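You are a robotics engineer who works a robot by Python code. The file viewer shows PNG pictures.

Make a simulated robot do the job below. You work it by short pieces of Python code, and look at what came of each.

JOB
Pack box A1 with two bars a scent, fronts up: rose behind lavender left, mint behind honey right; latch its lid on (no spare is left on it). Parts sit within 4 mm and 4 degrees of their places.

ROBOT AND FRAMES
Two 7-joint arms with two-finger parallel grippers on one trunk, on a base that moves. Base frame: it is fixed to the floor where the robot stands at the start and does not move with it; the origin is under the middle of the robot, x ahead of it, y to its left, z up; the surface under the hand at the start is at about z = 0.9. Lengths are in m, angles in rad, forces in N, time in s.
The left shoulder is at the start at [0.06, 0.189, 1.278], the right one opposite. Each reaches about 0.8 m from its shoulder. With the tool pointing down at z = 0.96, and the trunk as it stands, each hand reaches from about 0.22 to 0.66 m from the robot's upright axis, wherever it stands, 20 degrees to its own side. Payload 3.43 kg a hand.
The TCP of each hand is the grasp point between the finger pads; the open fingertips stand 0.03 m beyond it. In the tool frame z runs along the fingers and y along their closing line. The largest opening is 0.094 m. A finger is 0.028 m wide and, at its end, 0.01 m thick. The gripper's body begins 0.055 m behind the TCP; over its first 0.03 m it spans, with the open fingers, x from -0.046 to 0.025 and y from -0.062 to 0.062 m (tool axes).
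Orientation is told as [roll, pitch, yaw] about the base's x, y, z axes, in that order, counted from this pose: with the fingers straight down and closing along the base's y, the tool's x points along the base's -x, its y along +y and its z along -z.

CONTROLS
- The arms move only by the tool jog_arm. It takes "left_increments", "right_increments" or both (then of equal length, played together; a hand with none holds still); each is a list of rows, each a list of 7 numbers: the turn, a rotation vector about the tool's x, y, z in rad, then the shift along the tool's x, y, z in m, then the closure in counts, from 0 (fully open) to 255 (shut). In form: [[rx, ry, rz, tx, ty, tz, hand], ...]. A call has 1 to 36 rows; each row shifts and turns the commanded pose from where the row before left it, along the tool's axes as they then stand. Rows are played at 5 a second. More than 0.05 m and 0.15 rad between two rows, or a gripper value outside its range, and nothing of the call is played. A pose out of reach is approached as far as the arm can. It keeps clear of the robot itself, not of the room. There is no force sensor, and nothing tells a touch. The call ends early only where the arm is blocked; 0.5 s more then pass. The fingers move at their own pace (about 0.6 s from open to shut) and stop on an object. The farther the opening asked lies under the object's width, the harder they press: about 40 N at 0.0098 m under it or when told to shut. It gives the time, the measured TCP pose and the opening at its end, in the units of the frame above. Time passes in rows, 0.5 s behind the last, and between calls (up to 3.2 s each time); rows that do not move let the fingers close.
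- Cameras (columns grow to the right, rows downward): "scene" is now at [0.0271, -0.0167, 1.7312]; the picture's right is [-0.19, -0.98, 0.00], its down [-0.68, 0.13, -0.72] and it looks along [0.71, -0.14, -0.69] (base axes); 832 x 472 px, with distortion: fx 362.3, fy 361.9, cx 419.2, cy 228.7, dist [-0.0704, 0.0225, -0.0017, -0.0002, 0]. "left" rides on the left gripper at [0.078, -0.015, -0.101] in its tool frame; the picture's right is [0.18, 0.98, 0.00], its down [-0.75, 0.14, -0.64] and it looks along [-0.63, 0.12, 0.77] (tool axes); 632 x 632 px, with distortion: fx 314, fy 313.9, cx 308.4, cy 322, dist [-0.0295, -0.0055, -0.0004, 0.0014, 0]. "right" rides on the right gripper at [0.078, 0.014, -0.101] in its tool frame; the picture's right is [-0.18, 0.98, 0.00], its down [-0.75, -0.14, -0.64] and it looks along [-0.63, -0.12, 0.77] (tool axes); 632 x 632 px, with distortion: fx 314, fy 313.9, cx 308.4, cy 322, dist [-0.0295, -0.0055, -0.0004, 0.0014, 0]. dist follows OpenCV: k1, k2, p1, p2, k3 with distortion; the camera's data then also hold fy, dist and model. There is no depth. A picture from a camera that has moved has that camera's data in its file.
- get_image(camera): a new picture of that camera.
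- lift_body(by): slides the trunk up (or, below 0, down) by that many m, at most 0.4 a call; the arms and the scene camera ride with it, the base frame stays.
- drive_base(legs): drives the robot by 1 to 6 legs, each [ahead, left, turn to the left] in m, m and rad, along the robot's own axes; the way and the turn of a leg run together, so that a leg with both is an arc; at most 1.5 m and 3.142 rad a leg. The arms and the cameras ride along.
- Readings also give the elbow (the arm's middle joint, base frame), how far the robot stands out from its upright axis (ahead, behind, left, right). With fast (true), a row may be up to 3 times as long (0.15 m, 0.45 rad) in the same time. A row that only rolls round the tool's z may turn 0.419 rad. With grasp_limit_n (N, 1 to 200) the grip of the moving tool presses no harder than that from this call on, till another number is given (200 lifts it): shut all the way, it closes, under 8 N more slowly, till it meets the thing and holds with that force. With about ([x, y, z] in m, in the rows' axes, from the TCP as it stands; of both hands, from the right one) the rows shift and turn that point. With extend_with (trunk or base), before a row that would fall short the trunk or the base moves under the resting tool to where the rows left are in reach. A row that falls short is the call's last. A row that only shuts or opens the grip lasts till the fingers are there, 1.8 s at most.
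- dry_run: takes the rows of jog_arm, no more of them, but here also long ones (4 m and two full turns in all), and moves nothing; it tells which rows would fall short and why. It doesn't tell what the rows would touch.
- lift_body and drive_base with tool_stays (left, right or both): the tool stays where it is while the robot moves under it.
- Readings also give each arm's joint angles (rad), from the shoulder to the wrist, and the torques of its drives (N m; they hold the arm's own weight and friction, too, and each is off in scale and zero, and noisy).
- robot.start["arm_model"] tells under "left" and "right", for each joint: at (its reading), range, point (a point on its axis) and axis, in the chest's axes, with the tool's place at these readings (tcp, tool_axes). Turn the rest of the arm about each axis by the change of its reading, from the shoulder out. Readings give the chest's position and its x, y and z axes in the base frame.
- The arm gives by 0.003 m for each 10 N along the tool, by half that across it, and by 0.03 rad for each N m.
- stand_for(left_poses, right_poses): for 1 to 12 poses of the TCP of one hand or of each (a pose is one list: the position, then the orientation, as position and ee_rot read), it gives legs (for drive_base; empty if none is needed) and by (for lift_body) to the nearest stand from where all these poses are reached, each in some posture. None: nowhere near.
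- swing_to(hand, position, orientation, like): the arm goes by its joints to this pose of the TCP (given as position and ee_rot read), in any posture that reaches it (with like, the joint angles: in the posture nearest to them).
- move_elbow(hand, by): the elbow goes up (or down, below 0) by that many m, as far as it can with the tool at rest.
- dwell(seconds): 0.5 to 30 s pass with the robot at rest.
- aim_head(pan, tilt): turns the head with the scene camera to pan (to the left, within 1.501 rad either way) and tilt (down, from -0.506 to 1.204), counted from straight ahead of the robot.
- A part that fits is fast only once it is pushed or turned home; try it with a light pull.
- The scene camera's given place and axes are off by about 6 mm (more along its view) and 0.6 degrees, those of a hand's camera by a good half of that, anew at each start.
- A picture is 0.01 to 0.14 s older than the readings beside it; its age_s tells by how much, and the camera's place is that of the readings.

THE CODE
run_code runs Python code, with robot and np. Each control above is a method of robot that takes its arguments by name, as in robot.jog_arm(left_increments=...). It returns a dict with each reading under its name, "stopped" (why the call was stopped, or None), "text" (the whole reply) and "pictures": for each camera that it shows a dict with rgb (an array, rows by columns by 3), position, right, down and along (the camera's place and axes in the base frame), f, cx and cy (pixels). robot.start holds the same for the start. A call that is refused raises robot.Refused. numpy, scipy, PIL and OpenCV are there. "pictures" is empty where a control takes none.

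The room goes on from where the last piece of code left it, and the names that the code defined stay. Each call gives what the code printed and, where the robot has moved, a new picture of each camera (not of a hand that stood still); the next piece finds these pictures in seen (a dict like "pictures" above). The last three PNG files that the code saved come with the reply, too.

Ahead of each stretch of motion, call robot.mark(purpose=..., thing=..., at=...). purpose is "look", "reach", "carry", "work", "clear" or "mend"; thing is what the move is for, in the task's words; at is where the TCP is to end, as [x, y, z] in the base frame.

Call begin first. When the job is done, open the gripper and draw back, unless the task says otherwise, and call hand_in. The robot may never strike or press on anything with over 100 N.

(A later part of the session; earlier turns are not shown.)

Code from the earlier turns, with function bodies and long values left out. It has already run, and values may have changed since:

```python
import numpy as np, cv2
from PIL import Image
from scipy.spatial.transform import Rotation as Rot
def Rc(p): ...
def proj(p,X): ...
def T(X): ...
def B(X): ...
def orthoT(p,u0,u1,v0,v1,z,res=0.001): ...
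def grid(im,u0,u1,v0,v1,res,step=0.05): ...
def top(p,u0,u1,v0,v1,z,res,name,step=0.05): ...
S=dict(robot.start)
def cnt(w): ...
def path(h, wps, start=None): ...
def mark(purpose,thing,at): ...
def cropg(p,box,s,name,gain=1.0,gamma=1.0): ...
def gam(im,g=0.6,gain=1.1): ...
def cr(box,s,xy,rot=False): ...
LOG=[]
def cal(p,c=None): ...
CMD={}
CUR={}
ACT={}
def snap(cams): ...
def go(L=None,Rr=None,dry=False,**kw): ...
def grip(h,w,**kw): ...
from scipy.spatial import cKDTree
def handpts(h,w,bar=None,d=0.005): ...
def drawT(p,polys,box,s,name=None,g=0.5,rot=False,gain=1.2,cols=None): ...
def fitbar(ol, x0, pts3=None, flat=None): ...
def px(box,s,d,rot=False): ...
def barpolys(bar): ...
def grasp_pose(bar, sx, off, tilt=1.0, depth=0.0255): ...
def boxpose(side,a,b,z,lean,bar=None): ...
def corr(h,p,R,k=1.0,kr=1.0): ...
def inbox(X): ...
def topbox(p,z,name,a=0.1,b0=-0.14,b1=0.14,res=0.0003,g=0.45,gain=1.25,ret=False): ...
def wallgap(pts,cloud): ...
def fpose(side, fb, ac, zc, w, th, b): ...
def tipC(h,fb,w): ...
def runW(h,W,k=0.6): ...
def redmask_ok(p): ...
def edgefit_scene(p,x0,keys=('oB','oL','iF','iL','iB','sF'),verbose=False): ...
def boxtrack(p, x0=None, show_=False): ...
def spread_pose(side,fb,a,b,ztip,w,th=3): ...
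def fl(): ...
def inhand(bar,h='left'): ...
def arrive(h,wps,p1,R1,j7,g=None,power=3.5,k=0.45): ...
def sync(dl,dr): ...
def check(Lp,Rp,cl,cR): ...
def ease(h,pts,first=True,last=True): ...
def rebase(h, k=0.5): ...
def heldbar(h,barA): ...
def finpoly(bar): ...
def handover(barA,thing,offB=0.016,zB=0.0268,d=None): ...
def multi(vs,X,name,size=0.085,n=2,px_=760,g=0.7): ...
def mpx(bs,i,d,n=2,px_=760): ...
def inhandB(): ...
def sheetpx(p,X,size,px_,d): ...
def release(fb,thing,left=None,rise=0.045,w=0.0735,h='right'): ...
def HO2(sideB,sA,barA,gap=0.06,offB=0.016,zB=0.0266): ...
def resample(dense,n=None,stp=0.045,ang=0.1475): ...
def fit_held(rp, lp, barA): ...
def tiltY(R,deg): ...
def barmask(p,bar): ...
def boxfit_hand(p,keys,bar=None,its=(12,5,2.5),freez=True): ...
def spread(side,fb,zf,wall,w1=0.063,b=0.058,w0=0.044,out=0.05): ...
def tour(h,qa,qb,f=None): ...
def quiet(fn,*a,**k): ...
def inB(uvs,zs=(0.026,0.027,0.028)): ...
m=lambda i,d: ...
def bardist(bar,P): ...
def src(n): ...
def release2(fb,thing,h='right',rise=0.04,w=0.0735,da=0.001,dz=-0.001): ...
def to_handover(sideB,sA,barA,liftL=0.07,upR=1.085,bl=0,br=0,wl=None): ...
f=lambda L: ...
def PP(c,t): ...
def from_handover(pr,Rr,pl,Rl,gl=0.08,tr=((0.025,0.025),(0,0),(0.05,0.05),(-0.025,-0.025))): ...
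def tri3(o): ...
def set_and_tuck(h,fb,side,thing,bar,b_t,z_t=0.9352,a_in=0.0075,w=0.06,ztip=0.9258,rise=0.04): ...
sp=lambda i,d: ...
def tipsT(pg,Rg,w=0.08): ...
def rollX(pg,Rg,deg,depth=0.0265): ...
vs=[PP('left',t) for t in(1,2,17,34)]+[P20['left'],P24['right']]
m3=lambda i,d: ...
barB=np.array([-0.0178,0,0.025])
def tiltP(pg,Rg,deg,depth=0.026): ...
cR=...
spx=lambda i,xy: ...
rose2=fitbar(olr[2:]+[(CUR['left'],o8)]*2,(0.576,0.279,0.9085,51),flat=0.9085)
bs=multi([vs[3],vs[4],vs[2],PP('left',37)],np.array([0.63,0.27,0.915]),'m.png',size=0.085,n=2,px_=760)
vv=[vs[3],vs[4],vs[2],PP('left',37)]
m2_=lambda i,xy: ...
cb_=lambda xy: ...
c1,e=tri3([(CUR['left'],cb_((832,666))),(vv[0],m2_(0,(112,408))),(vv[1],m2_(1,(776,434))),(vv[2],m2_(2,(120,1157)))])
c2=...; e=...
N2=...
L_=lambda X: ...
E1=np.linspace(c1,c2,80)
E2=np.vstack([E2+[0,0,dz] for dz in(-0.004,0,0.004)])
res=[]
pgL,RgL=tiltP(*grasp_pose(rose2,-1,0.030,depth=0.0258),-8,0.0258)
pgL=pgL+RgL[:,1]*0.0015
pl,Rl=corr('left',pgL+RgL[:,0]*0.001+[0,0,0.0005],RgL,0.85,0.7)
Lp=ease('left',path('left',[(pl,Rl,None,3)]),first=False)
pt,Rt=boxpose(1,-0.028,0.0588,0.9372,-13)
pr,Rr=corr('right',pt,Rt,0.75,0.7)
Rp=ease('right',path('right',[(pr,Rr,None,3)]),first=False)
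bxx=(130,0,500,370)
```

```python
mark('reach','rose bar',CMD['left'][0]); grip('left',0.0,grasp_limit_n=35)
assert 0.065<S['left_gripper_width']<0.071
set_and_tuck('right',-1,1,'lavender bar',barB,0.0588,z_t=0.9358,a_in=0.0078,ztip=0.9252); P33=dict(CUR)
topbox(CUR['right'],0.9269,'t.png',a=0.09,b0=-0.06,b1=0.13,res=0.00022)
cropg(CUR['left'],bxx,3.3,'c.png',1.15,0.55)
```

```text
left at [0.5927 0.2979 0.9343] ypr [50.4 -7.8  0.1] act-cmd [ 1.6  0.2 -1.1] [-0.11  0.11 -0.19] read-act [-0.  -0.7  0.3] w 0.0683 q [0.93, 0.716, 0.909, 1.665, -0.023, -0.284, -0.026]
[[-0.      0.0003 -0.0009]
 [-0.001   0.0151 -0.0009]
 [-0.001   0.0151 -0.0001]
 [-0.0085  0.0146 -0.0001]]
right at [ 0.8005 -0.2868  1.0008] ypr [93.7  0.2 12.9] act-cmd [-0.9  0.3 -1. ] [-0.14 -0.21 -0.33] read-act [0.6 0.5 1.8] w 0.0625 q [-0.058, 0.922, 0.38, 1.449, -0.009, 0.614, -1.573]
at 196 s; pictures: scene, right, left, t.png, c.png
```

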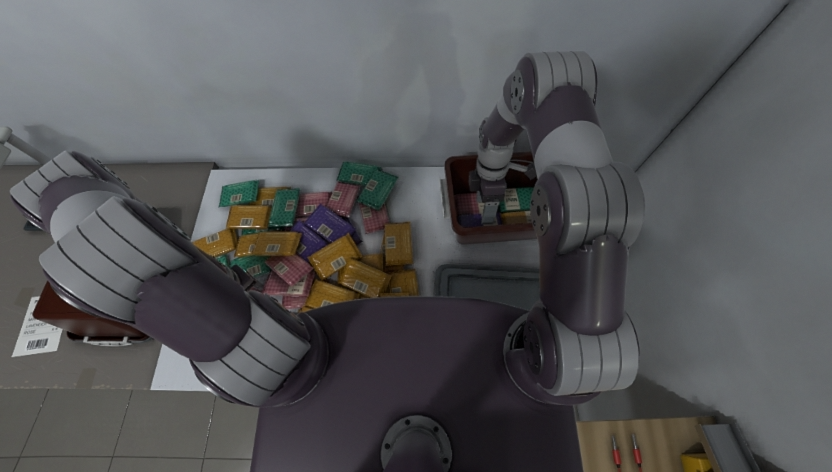

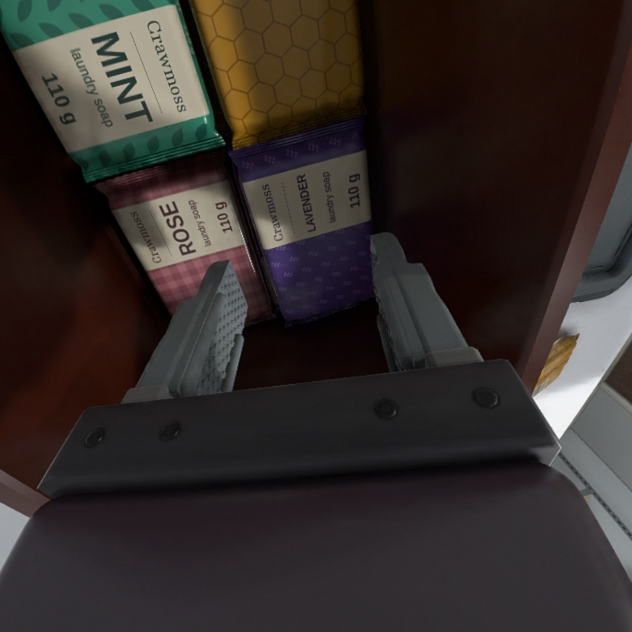

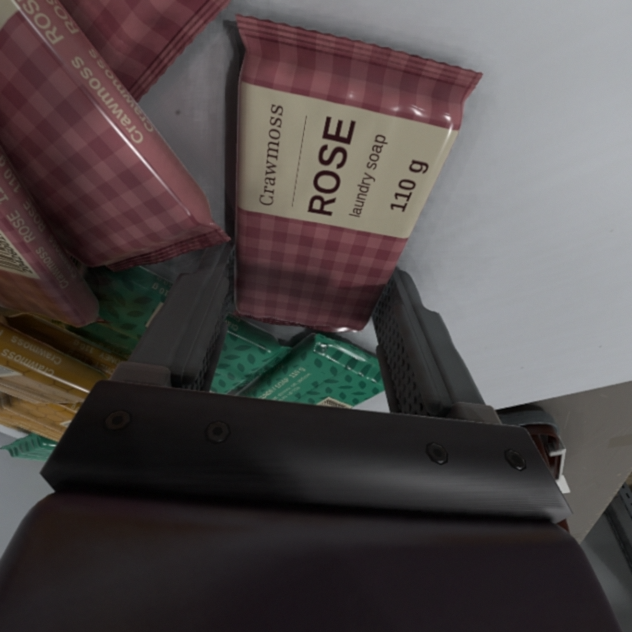

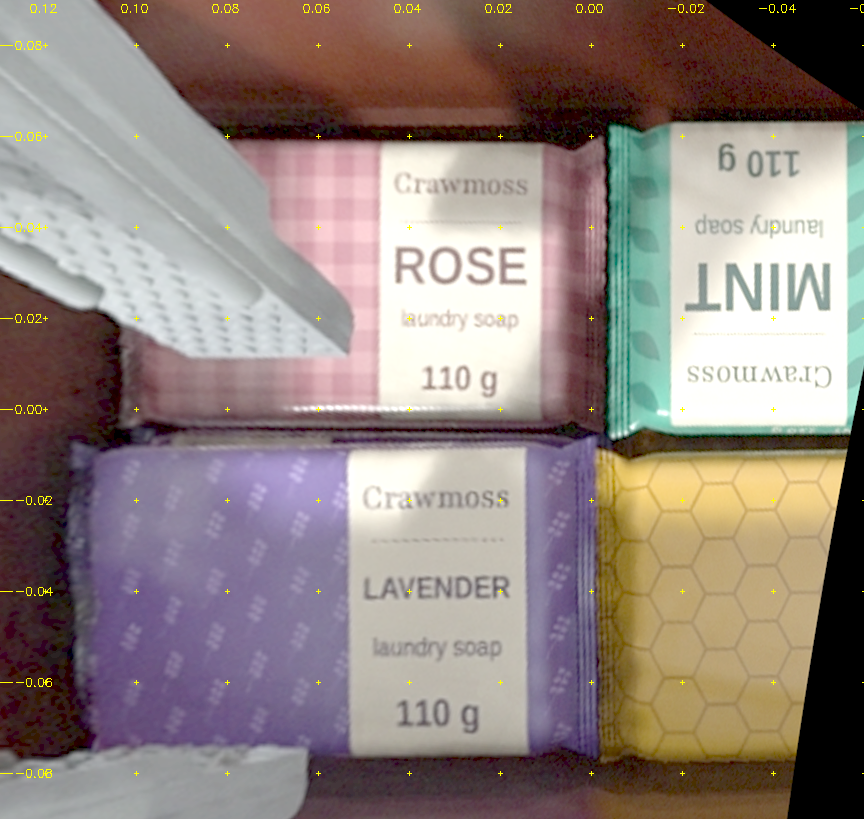

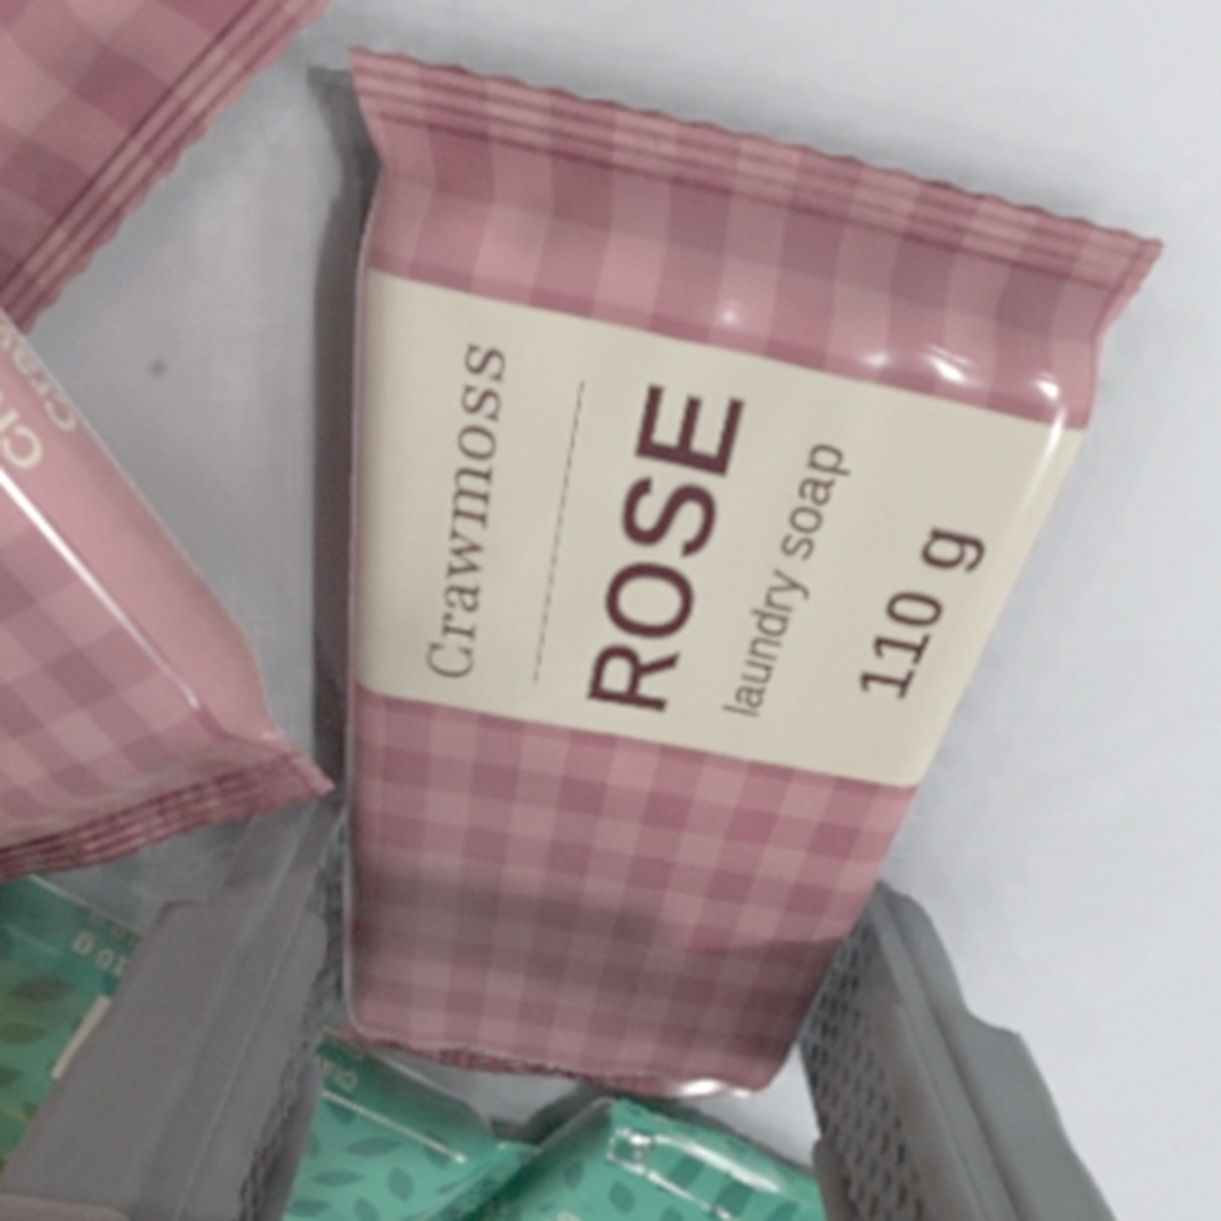

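```python
o9=px(bxx,3.3,dict(mm=(349,45),mp=(1165,242),pm=(333,1037),pp=(775,1095)))
hbR=fitbar([(CUR['left'],o9)],(0.576,0.279,0.9085,51),flat=0.9085); barL=inhand(hbR); print(barL[0],np.degrees(Rot.from_matrix(barL[1]).as_rotvec()))
X=np.array([0.565,-0.30,0.91]); cand=[]
for p in LOG:
    q=cal(p); c=(B(X)-q['position'])@Rc(q); uv=proj(q,B(X))[0]; hh,ww=p['rgb'].shape[:2]
    if c[2]>0.05 and -150<uv[0]<ww+150 and -150<uv[1]<(hh+50 if p['cam']=='scene' else 420): cand.append((p['cam'][0]+p['tag'],round(float(np.linalg.norm(c)),2),np.round(uv).tolist(),np.round(T(q['position']),2).tolist()))
for c in cand:
    if c[0][0]!='s' or int(c[0][1:])<13: print(c)
```

```text
bar [0.5764 0.277  0.9082] yaw a 50.8 slope a,b [ 0. -0.] res 1.0 0.55
[0.0298 0.     0.0223] [0.     7.7601 0.    ]
('s0', 1.02, [548.0, 320.0], [0.03, -0.01, 1.73])
('r0', 0.52, [131.0, 309.0], [0.27, -0.07, 1.27])
('l0', 0.65, [31.0, 234.0], [0.3, 0.23, 1.19])
('s1', 1.02, [548.0, 320.0], [0.03, -0.01, 1.73])
('r1', 0.44, [305.0, 150.0], [0.41, -0.28, 1.32])
('l1', 0.94, [201.0, 282.0], [0.28, 0.52, 1.27])
('s2', 1.02, [547.0, 320.0], [0.03, -0.02, 1.73])
('l8', 0.61, [146.0, 14.0], [0.39, 0.24, 1.13])
('s9', 1.03, [547.0, 321.0], [0.03, -0.01, 1.74])
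('l10', 0.63, [111.0, 11.0], [0.39, 0.24, 1.18])
('l11', 0.47, [36.0, 275.0], [0.8, 0.0, 1.18])
('s12', 0.89, [494.0, 308.0], [0.37, -0.13, 1.76])
('l15', 0.47, [36.0, 276.0], [0.8, -0.0, 1.18])
('r17', 0.38, [44.0, 104.0], [0.81, -0.31, 1.2])
('r19', 0.38, [44.0, 104.0], [0.81, -0.31, 1.2])
('r20', 0.29, [-102.0, 141.0], [0.8, -0.31, 1.08])
('r24', 0.3, [-82.0, 126.0], [0.82, -0.31, 1.08])
('l28', 0.47, [32.0, 293.0], [0.79, 0.01, 1.18])
('l32', 0.47, [31.0, 293.0], [0.79, 0.01, 1.18])
('r34', 0.41, [-63.0, 122.0], [0.86, -0.31, 1.2])
('r37', 0.32, [-133.0, 220.0], [0.85, -0.3, 1.05])
('l40', 0.42, [671.0, 114.0], [0.6, -0.0, 1.21])
('l44', 0.43, [664.0, 117.0], [0.6, 0.0, 1.21])
('r46', 0.37, [536.0, 159.0], [0.78, -0.38, 1.2])
('r48', 0.28, [666.0, 216.0], [0.78, -0.38, 1.07])
('r49', 0.27, [721.0, 239.0], [0.78, -0.38, 1.04])
('l56', 0.45, [24.0, 241.0], [0.76, -0.0, 1.18])
('l60', 0.45, [26.0, 242.0], [0.76, 0.0, 1.18])
('l62', 0.45, [26.0, 242.0], [0.76, 0.0, 1.18])
('r63', 0.4, [655.0, 147.0], [0.83, -0.37, 1.2])
('r70', 0.32, [770.0, 200.0], [0.82, -0.37, 1.09])
('l72', 0.47, [40.0, 278.0], [0.8, 0.0, 1.18])
('l76', 0.47, [39.0, 275.0], [0.8, 0.0, 1.18])
('r79', 0.39, [50.0, 106.0], [0.83, -0.3, 1.2])
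('r81', 0.31, [-52.0, 125.0], [0.83, -0.31, 1.07])
('r83', 0.31, [-71.0, 136.0], [0.84, -0.3, 1.06])
('r86', 0.33, [-29.0, 102.0], [0.84, -0.31, 1.1])
('l88', 0.47, [38.0, 282.0], [0.8, 0.0, 1.18])
('l92', 0.47, [40.0, 279.0], [0.8, 0.0, 1.18])
('r95', 0.41, [-47.0, 140.0], [0.86, -0.3, 1.2])
('r102', 0.35, [-148.0, 172.0], [0.86, -0.3, 1.11])
('l104', 0.45, [25.0, 240.0], [0.76, 0.0, 1.18])
('l108', 0.45, [24.0, 240.0], [0.76, 0.0, 1.18])
('r111', 0.38, [540.0, 139.0], [0.81, -0.37, 1.2])
('r113', 0.31, [618.0, 165.0], [0.81, -0.37, 1.08])
('r115', 0.29, [646.0, 180.0], [0.81, -0.37, 1.06])
('r118', 0.32, [600.0, 150.0], [0.81, -0.36, 1.1])
at 196 s; pictures: none, as the robot has not moved
```

```python
cropg(PP('right',1),(130,20,480,300),4.5,'a.png',1.25,0.5)
cropg(PP('right',46),(400,0,632,330),4.5,'b.png',1.25,0.5)
cropg(PP('scene',0),(470,220,680,370),7,'c.png',1.25,0.55)
```

```text
at 196 s; pictures: a.png, b.png, c.png
```

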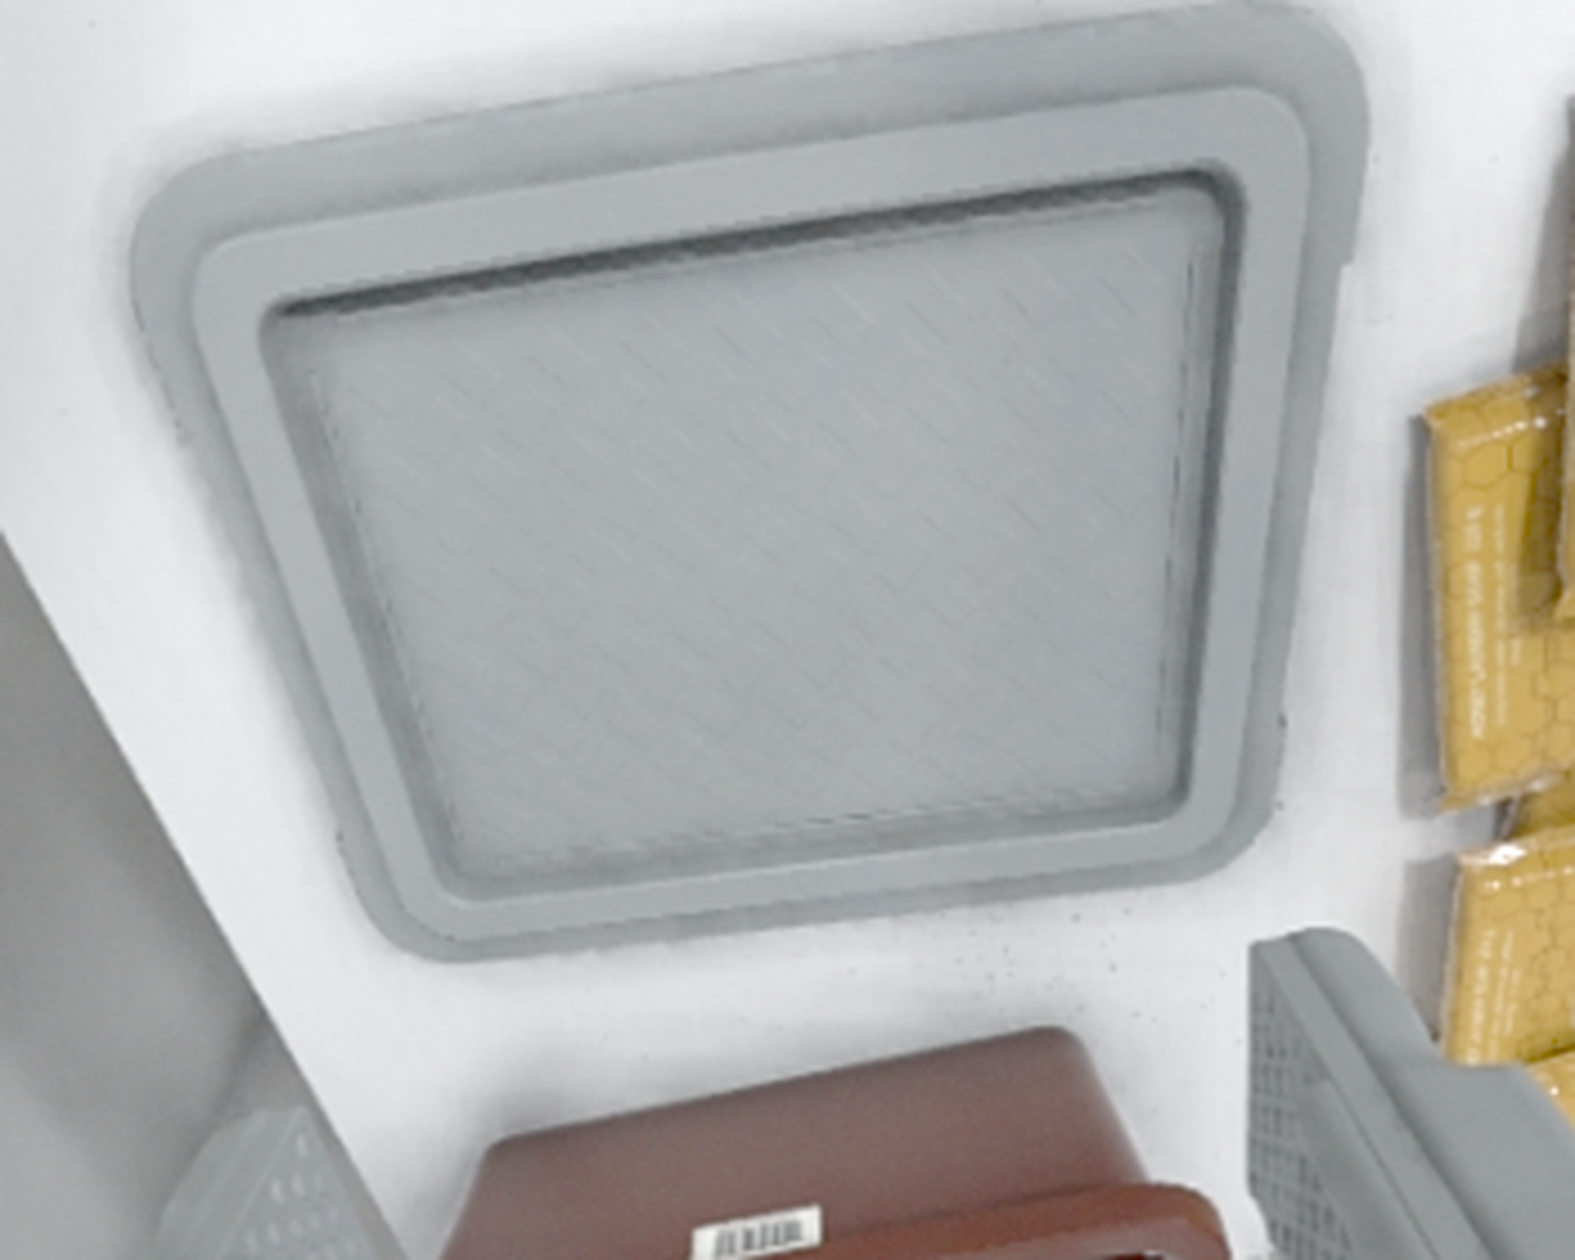

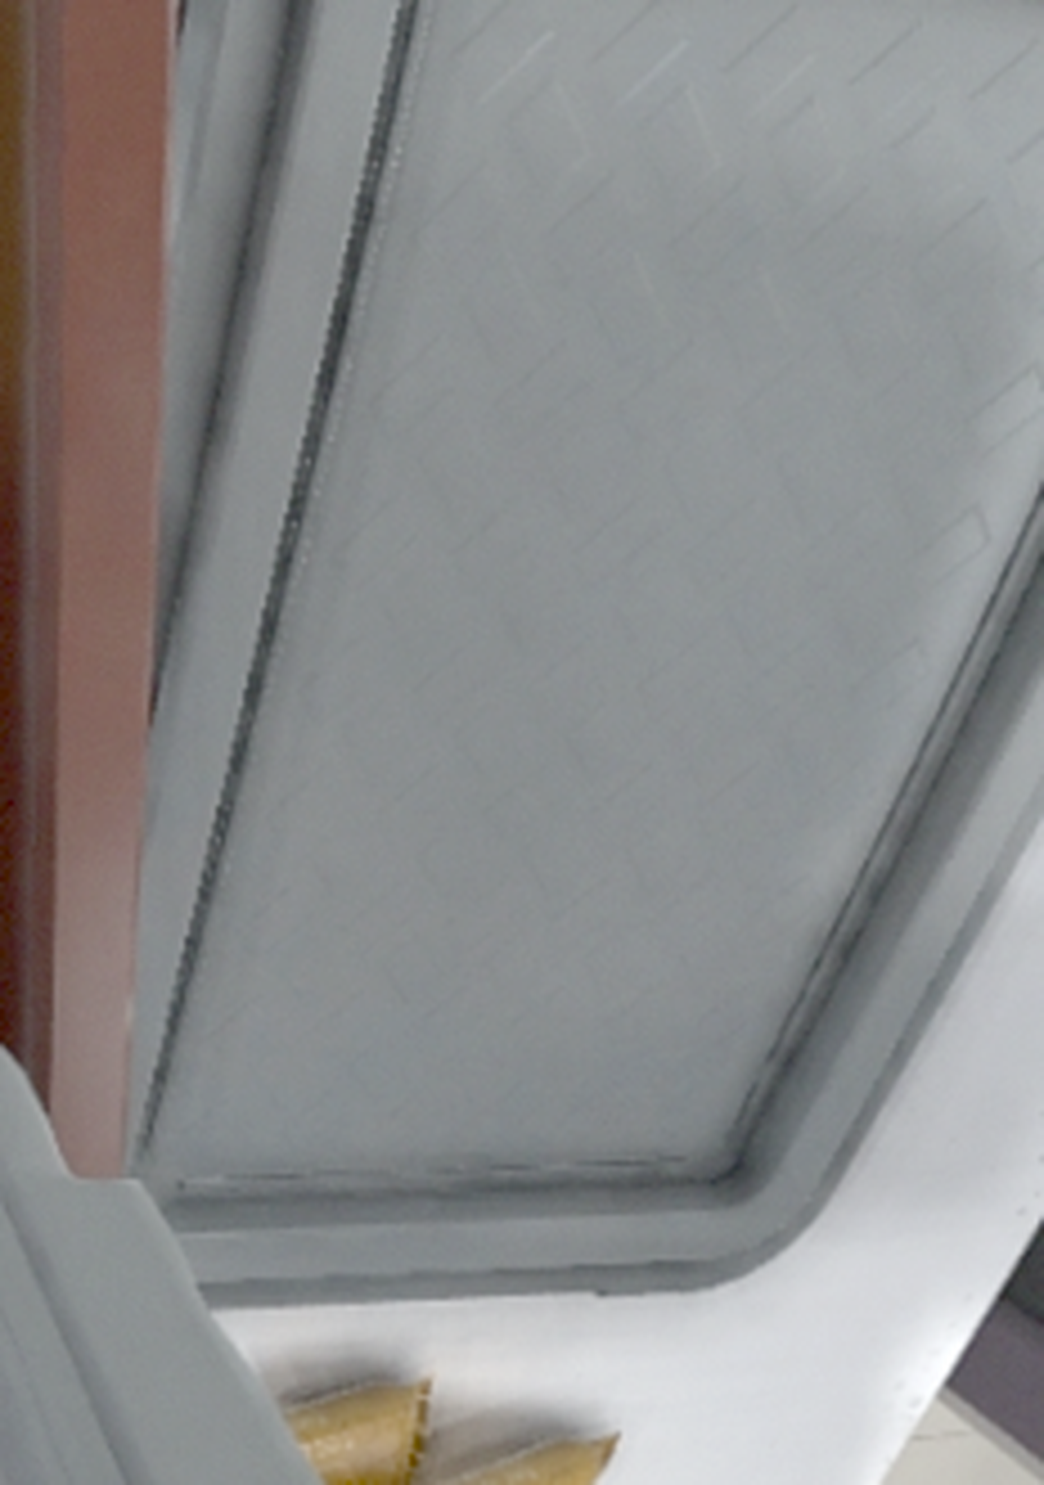

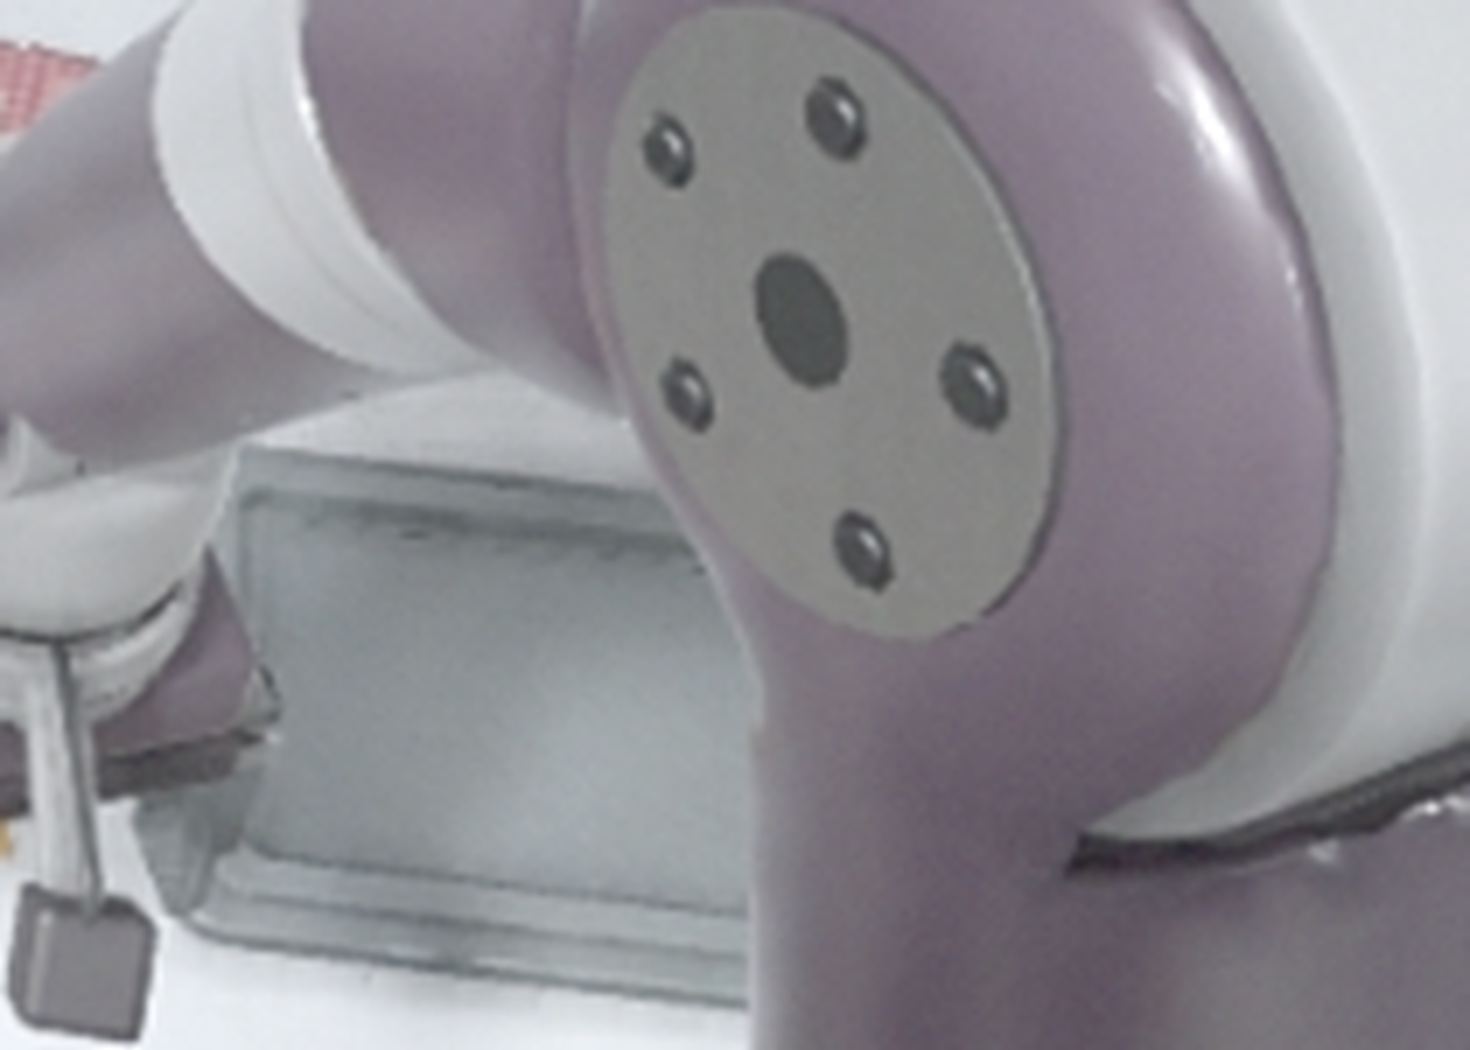

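```python
def tile(items,name,n=2,g=0.5,gain=1.25):
    ims=[]
    for p,box,s in items:
        im=gam(p['rgb'],g,gain)[box[1]:box[3],box[0]:box[2]]; ims.append(cv2.resize(im,None,fx=s,fy=s,interpolation=cv2.INTER_LANCZOS4))
    H=max(i.shape[0] for i in ims); W=max(i.shape[1] for i in ims); ims=[np.pad(i,((0,H-i.shape[0]),(0,W-i.shape[1]),(0,0))) for i in ims]
    while len(ims)%n: ims.append(ims[0]*0)
    Image.fromarray(np.vstack([np.hstack(ims[i:i+n]) for i in range(0,len(ims),n)])).save(name)
def avg(c,tags):
    ps=[PP(c,t) for t in tags]; q=dict(ps[0]); q.pop('g',None); return q
tile([(PP('left',56),(0,100,140,400),5),(PP('left',40),(510,0,632,300),5)],'a.png')
tile([(PP('right',17),(0,0,220,300),4),(PP('right',111),(420,0,632,300),4)],'b.png')
tile([(PP('right',20),(0,0,160,330),5),(PP('right',0),(40,200,230,420),4.5)],'c.png')
```

```text
at 196 s; pictures: a.png, b.png, c.png
```

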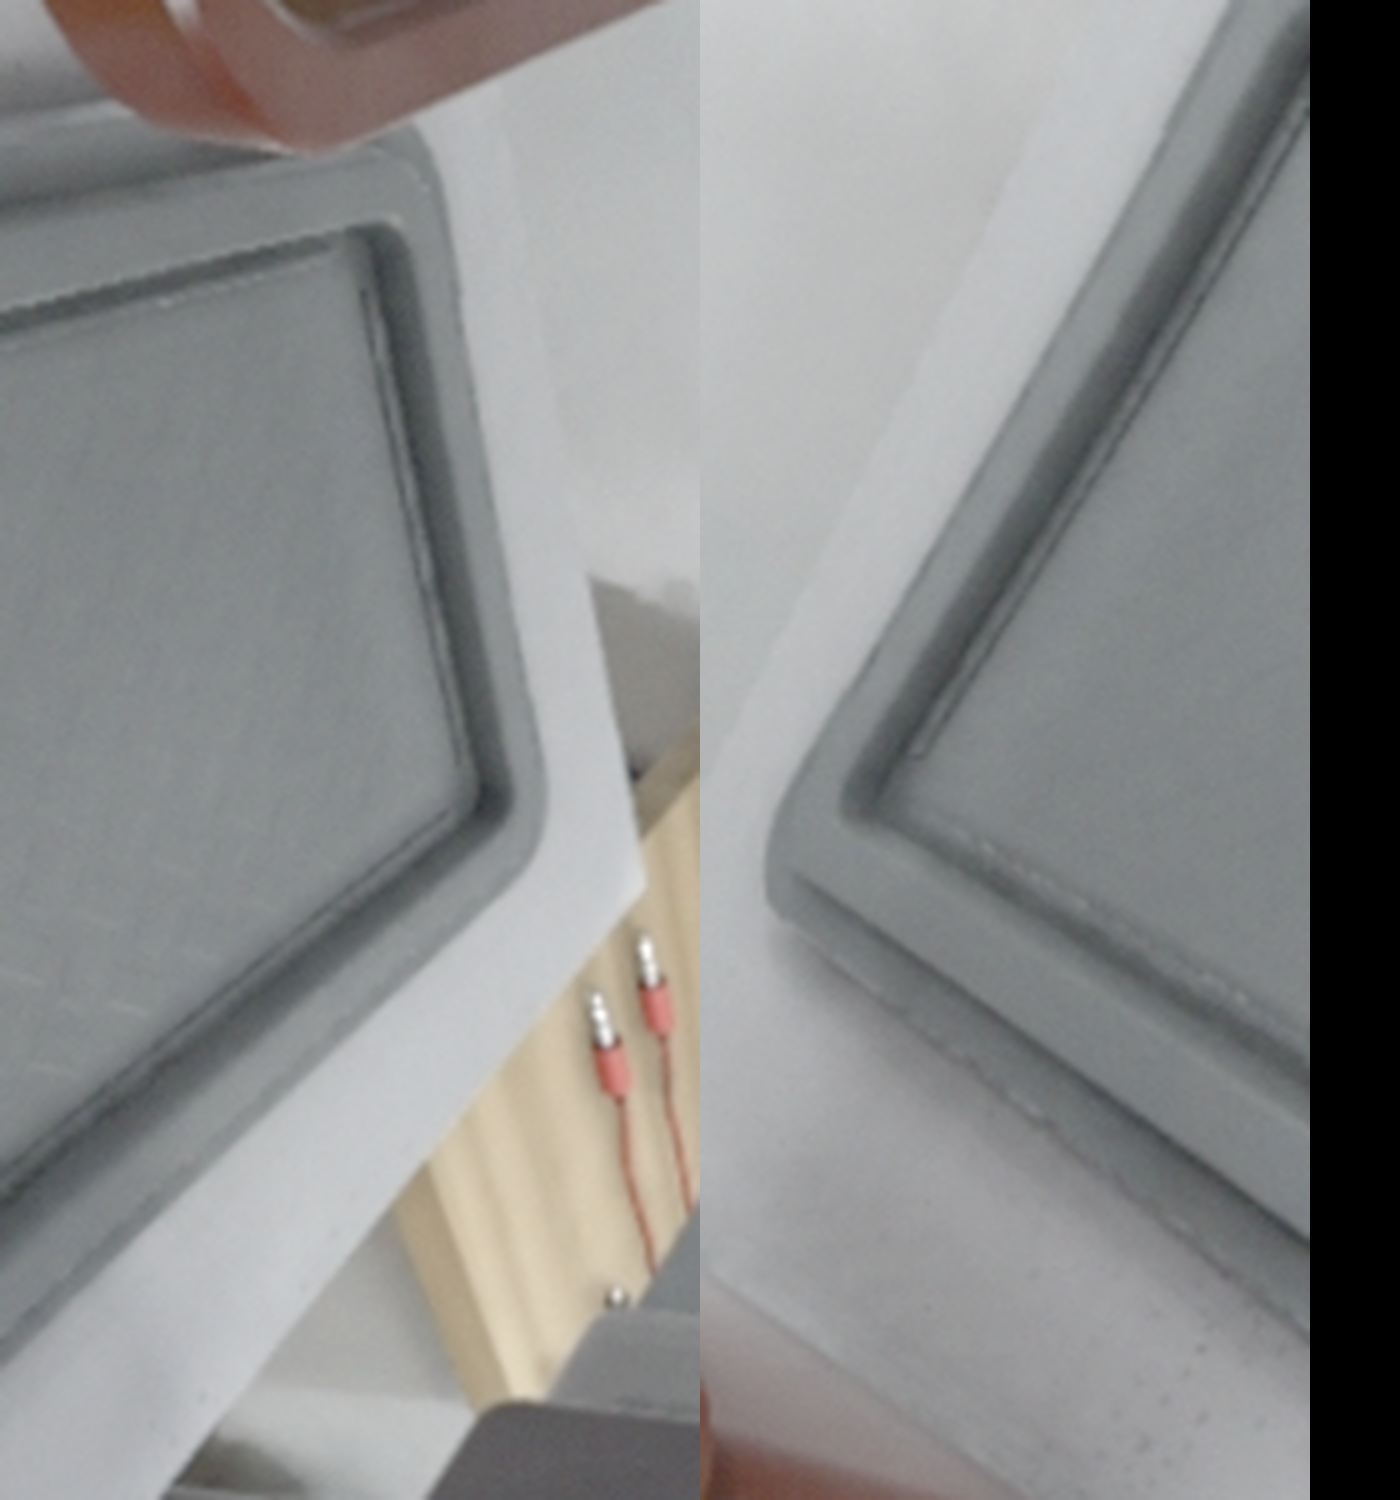

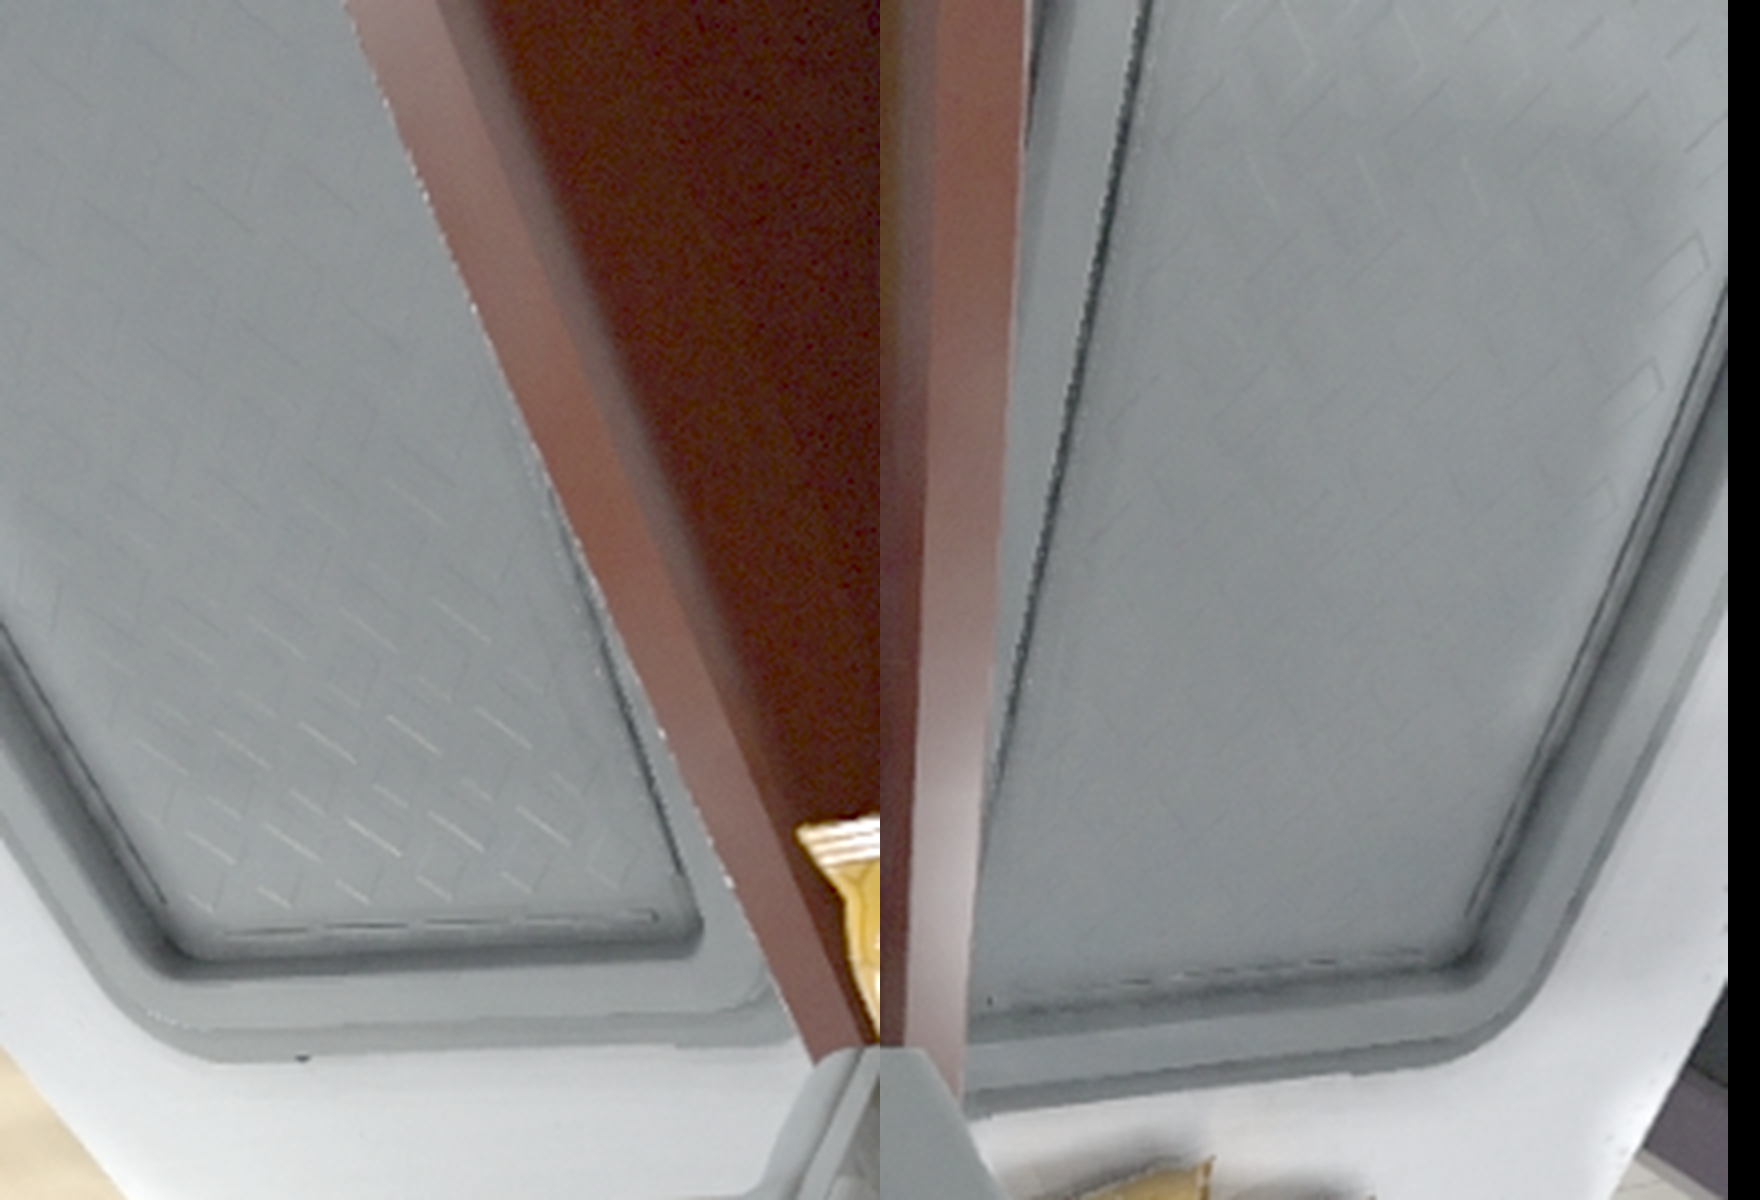

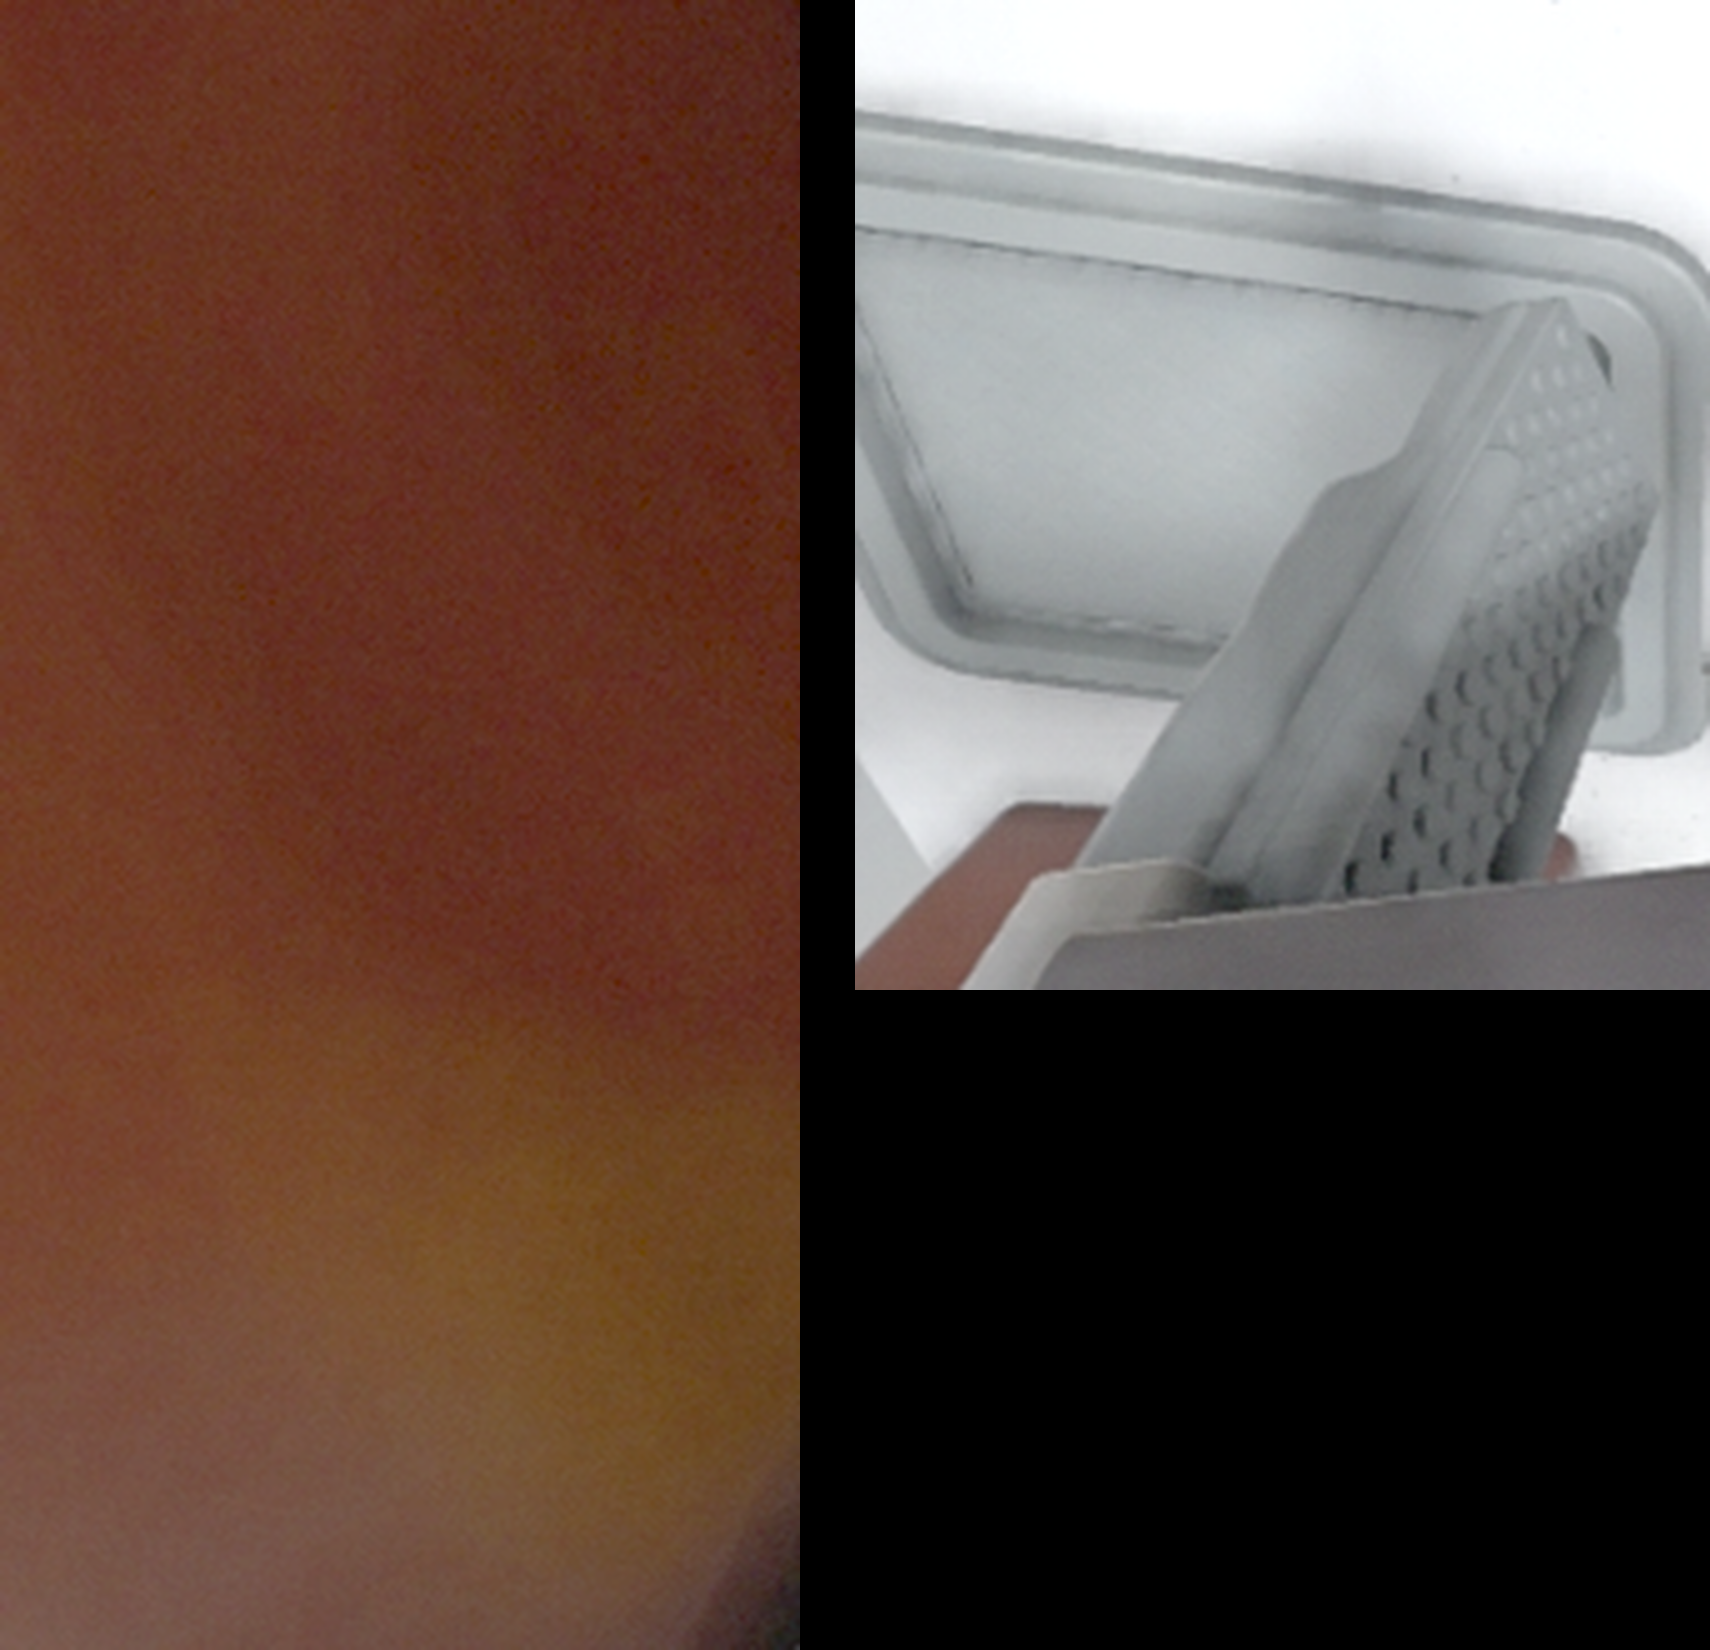

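```python
top(cal(PP('right',1)),0.43,0.70,-0.47,-0.13,0.918,0.0003,'a.png',step=0.02)
im=gam(np.array(Image.open('a.png')),0.5,1.25); Image.fromarray(im).save('a.png')
ims=[grid(gam(orthoT(cal(PP(c,t)),0.43,0.70,-0.47,-0.13,0.918,0.0006),0.5,1.25),0.43,0.70,-0.47,-0.13,0.0006,0.04) for c,t in(('right',17),('right',46),('left',56),('left',40),('right',0),('scene',110))]
Image.fromarray(np.vstack([np.hstack(ims[:3]),np.hstack(ims[3:])])).save('b.png')
```

```text
at 196 s; pictures: a.png, b.png
```

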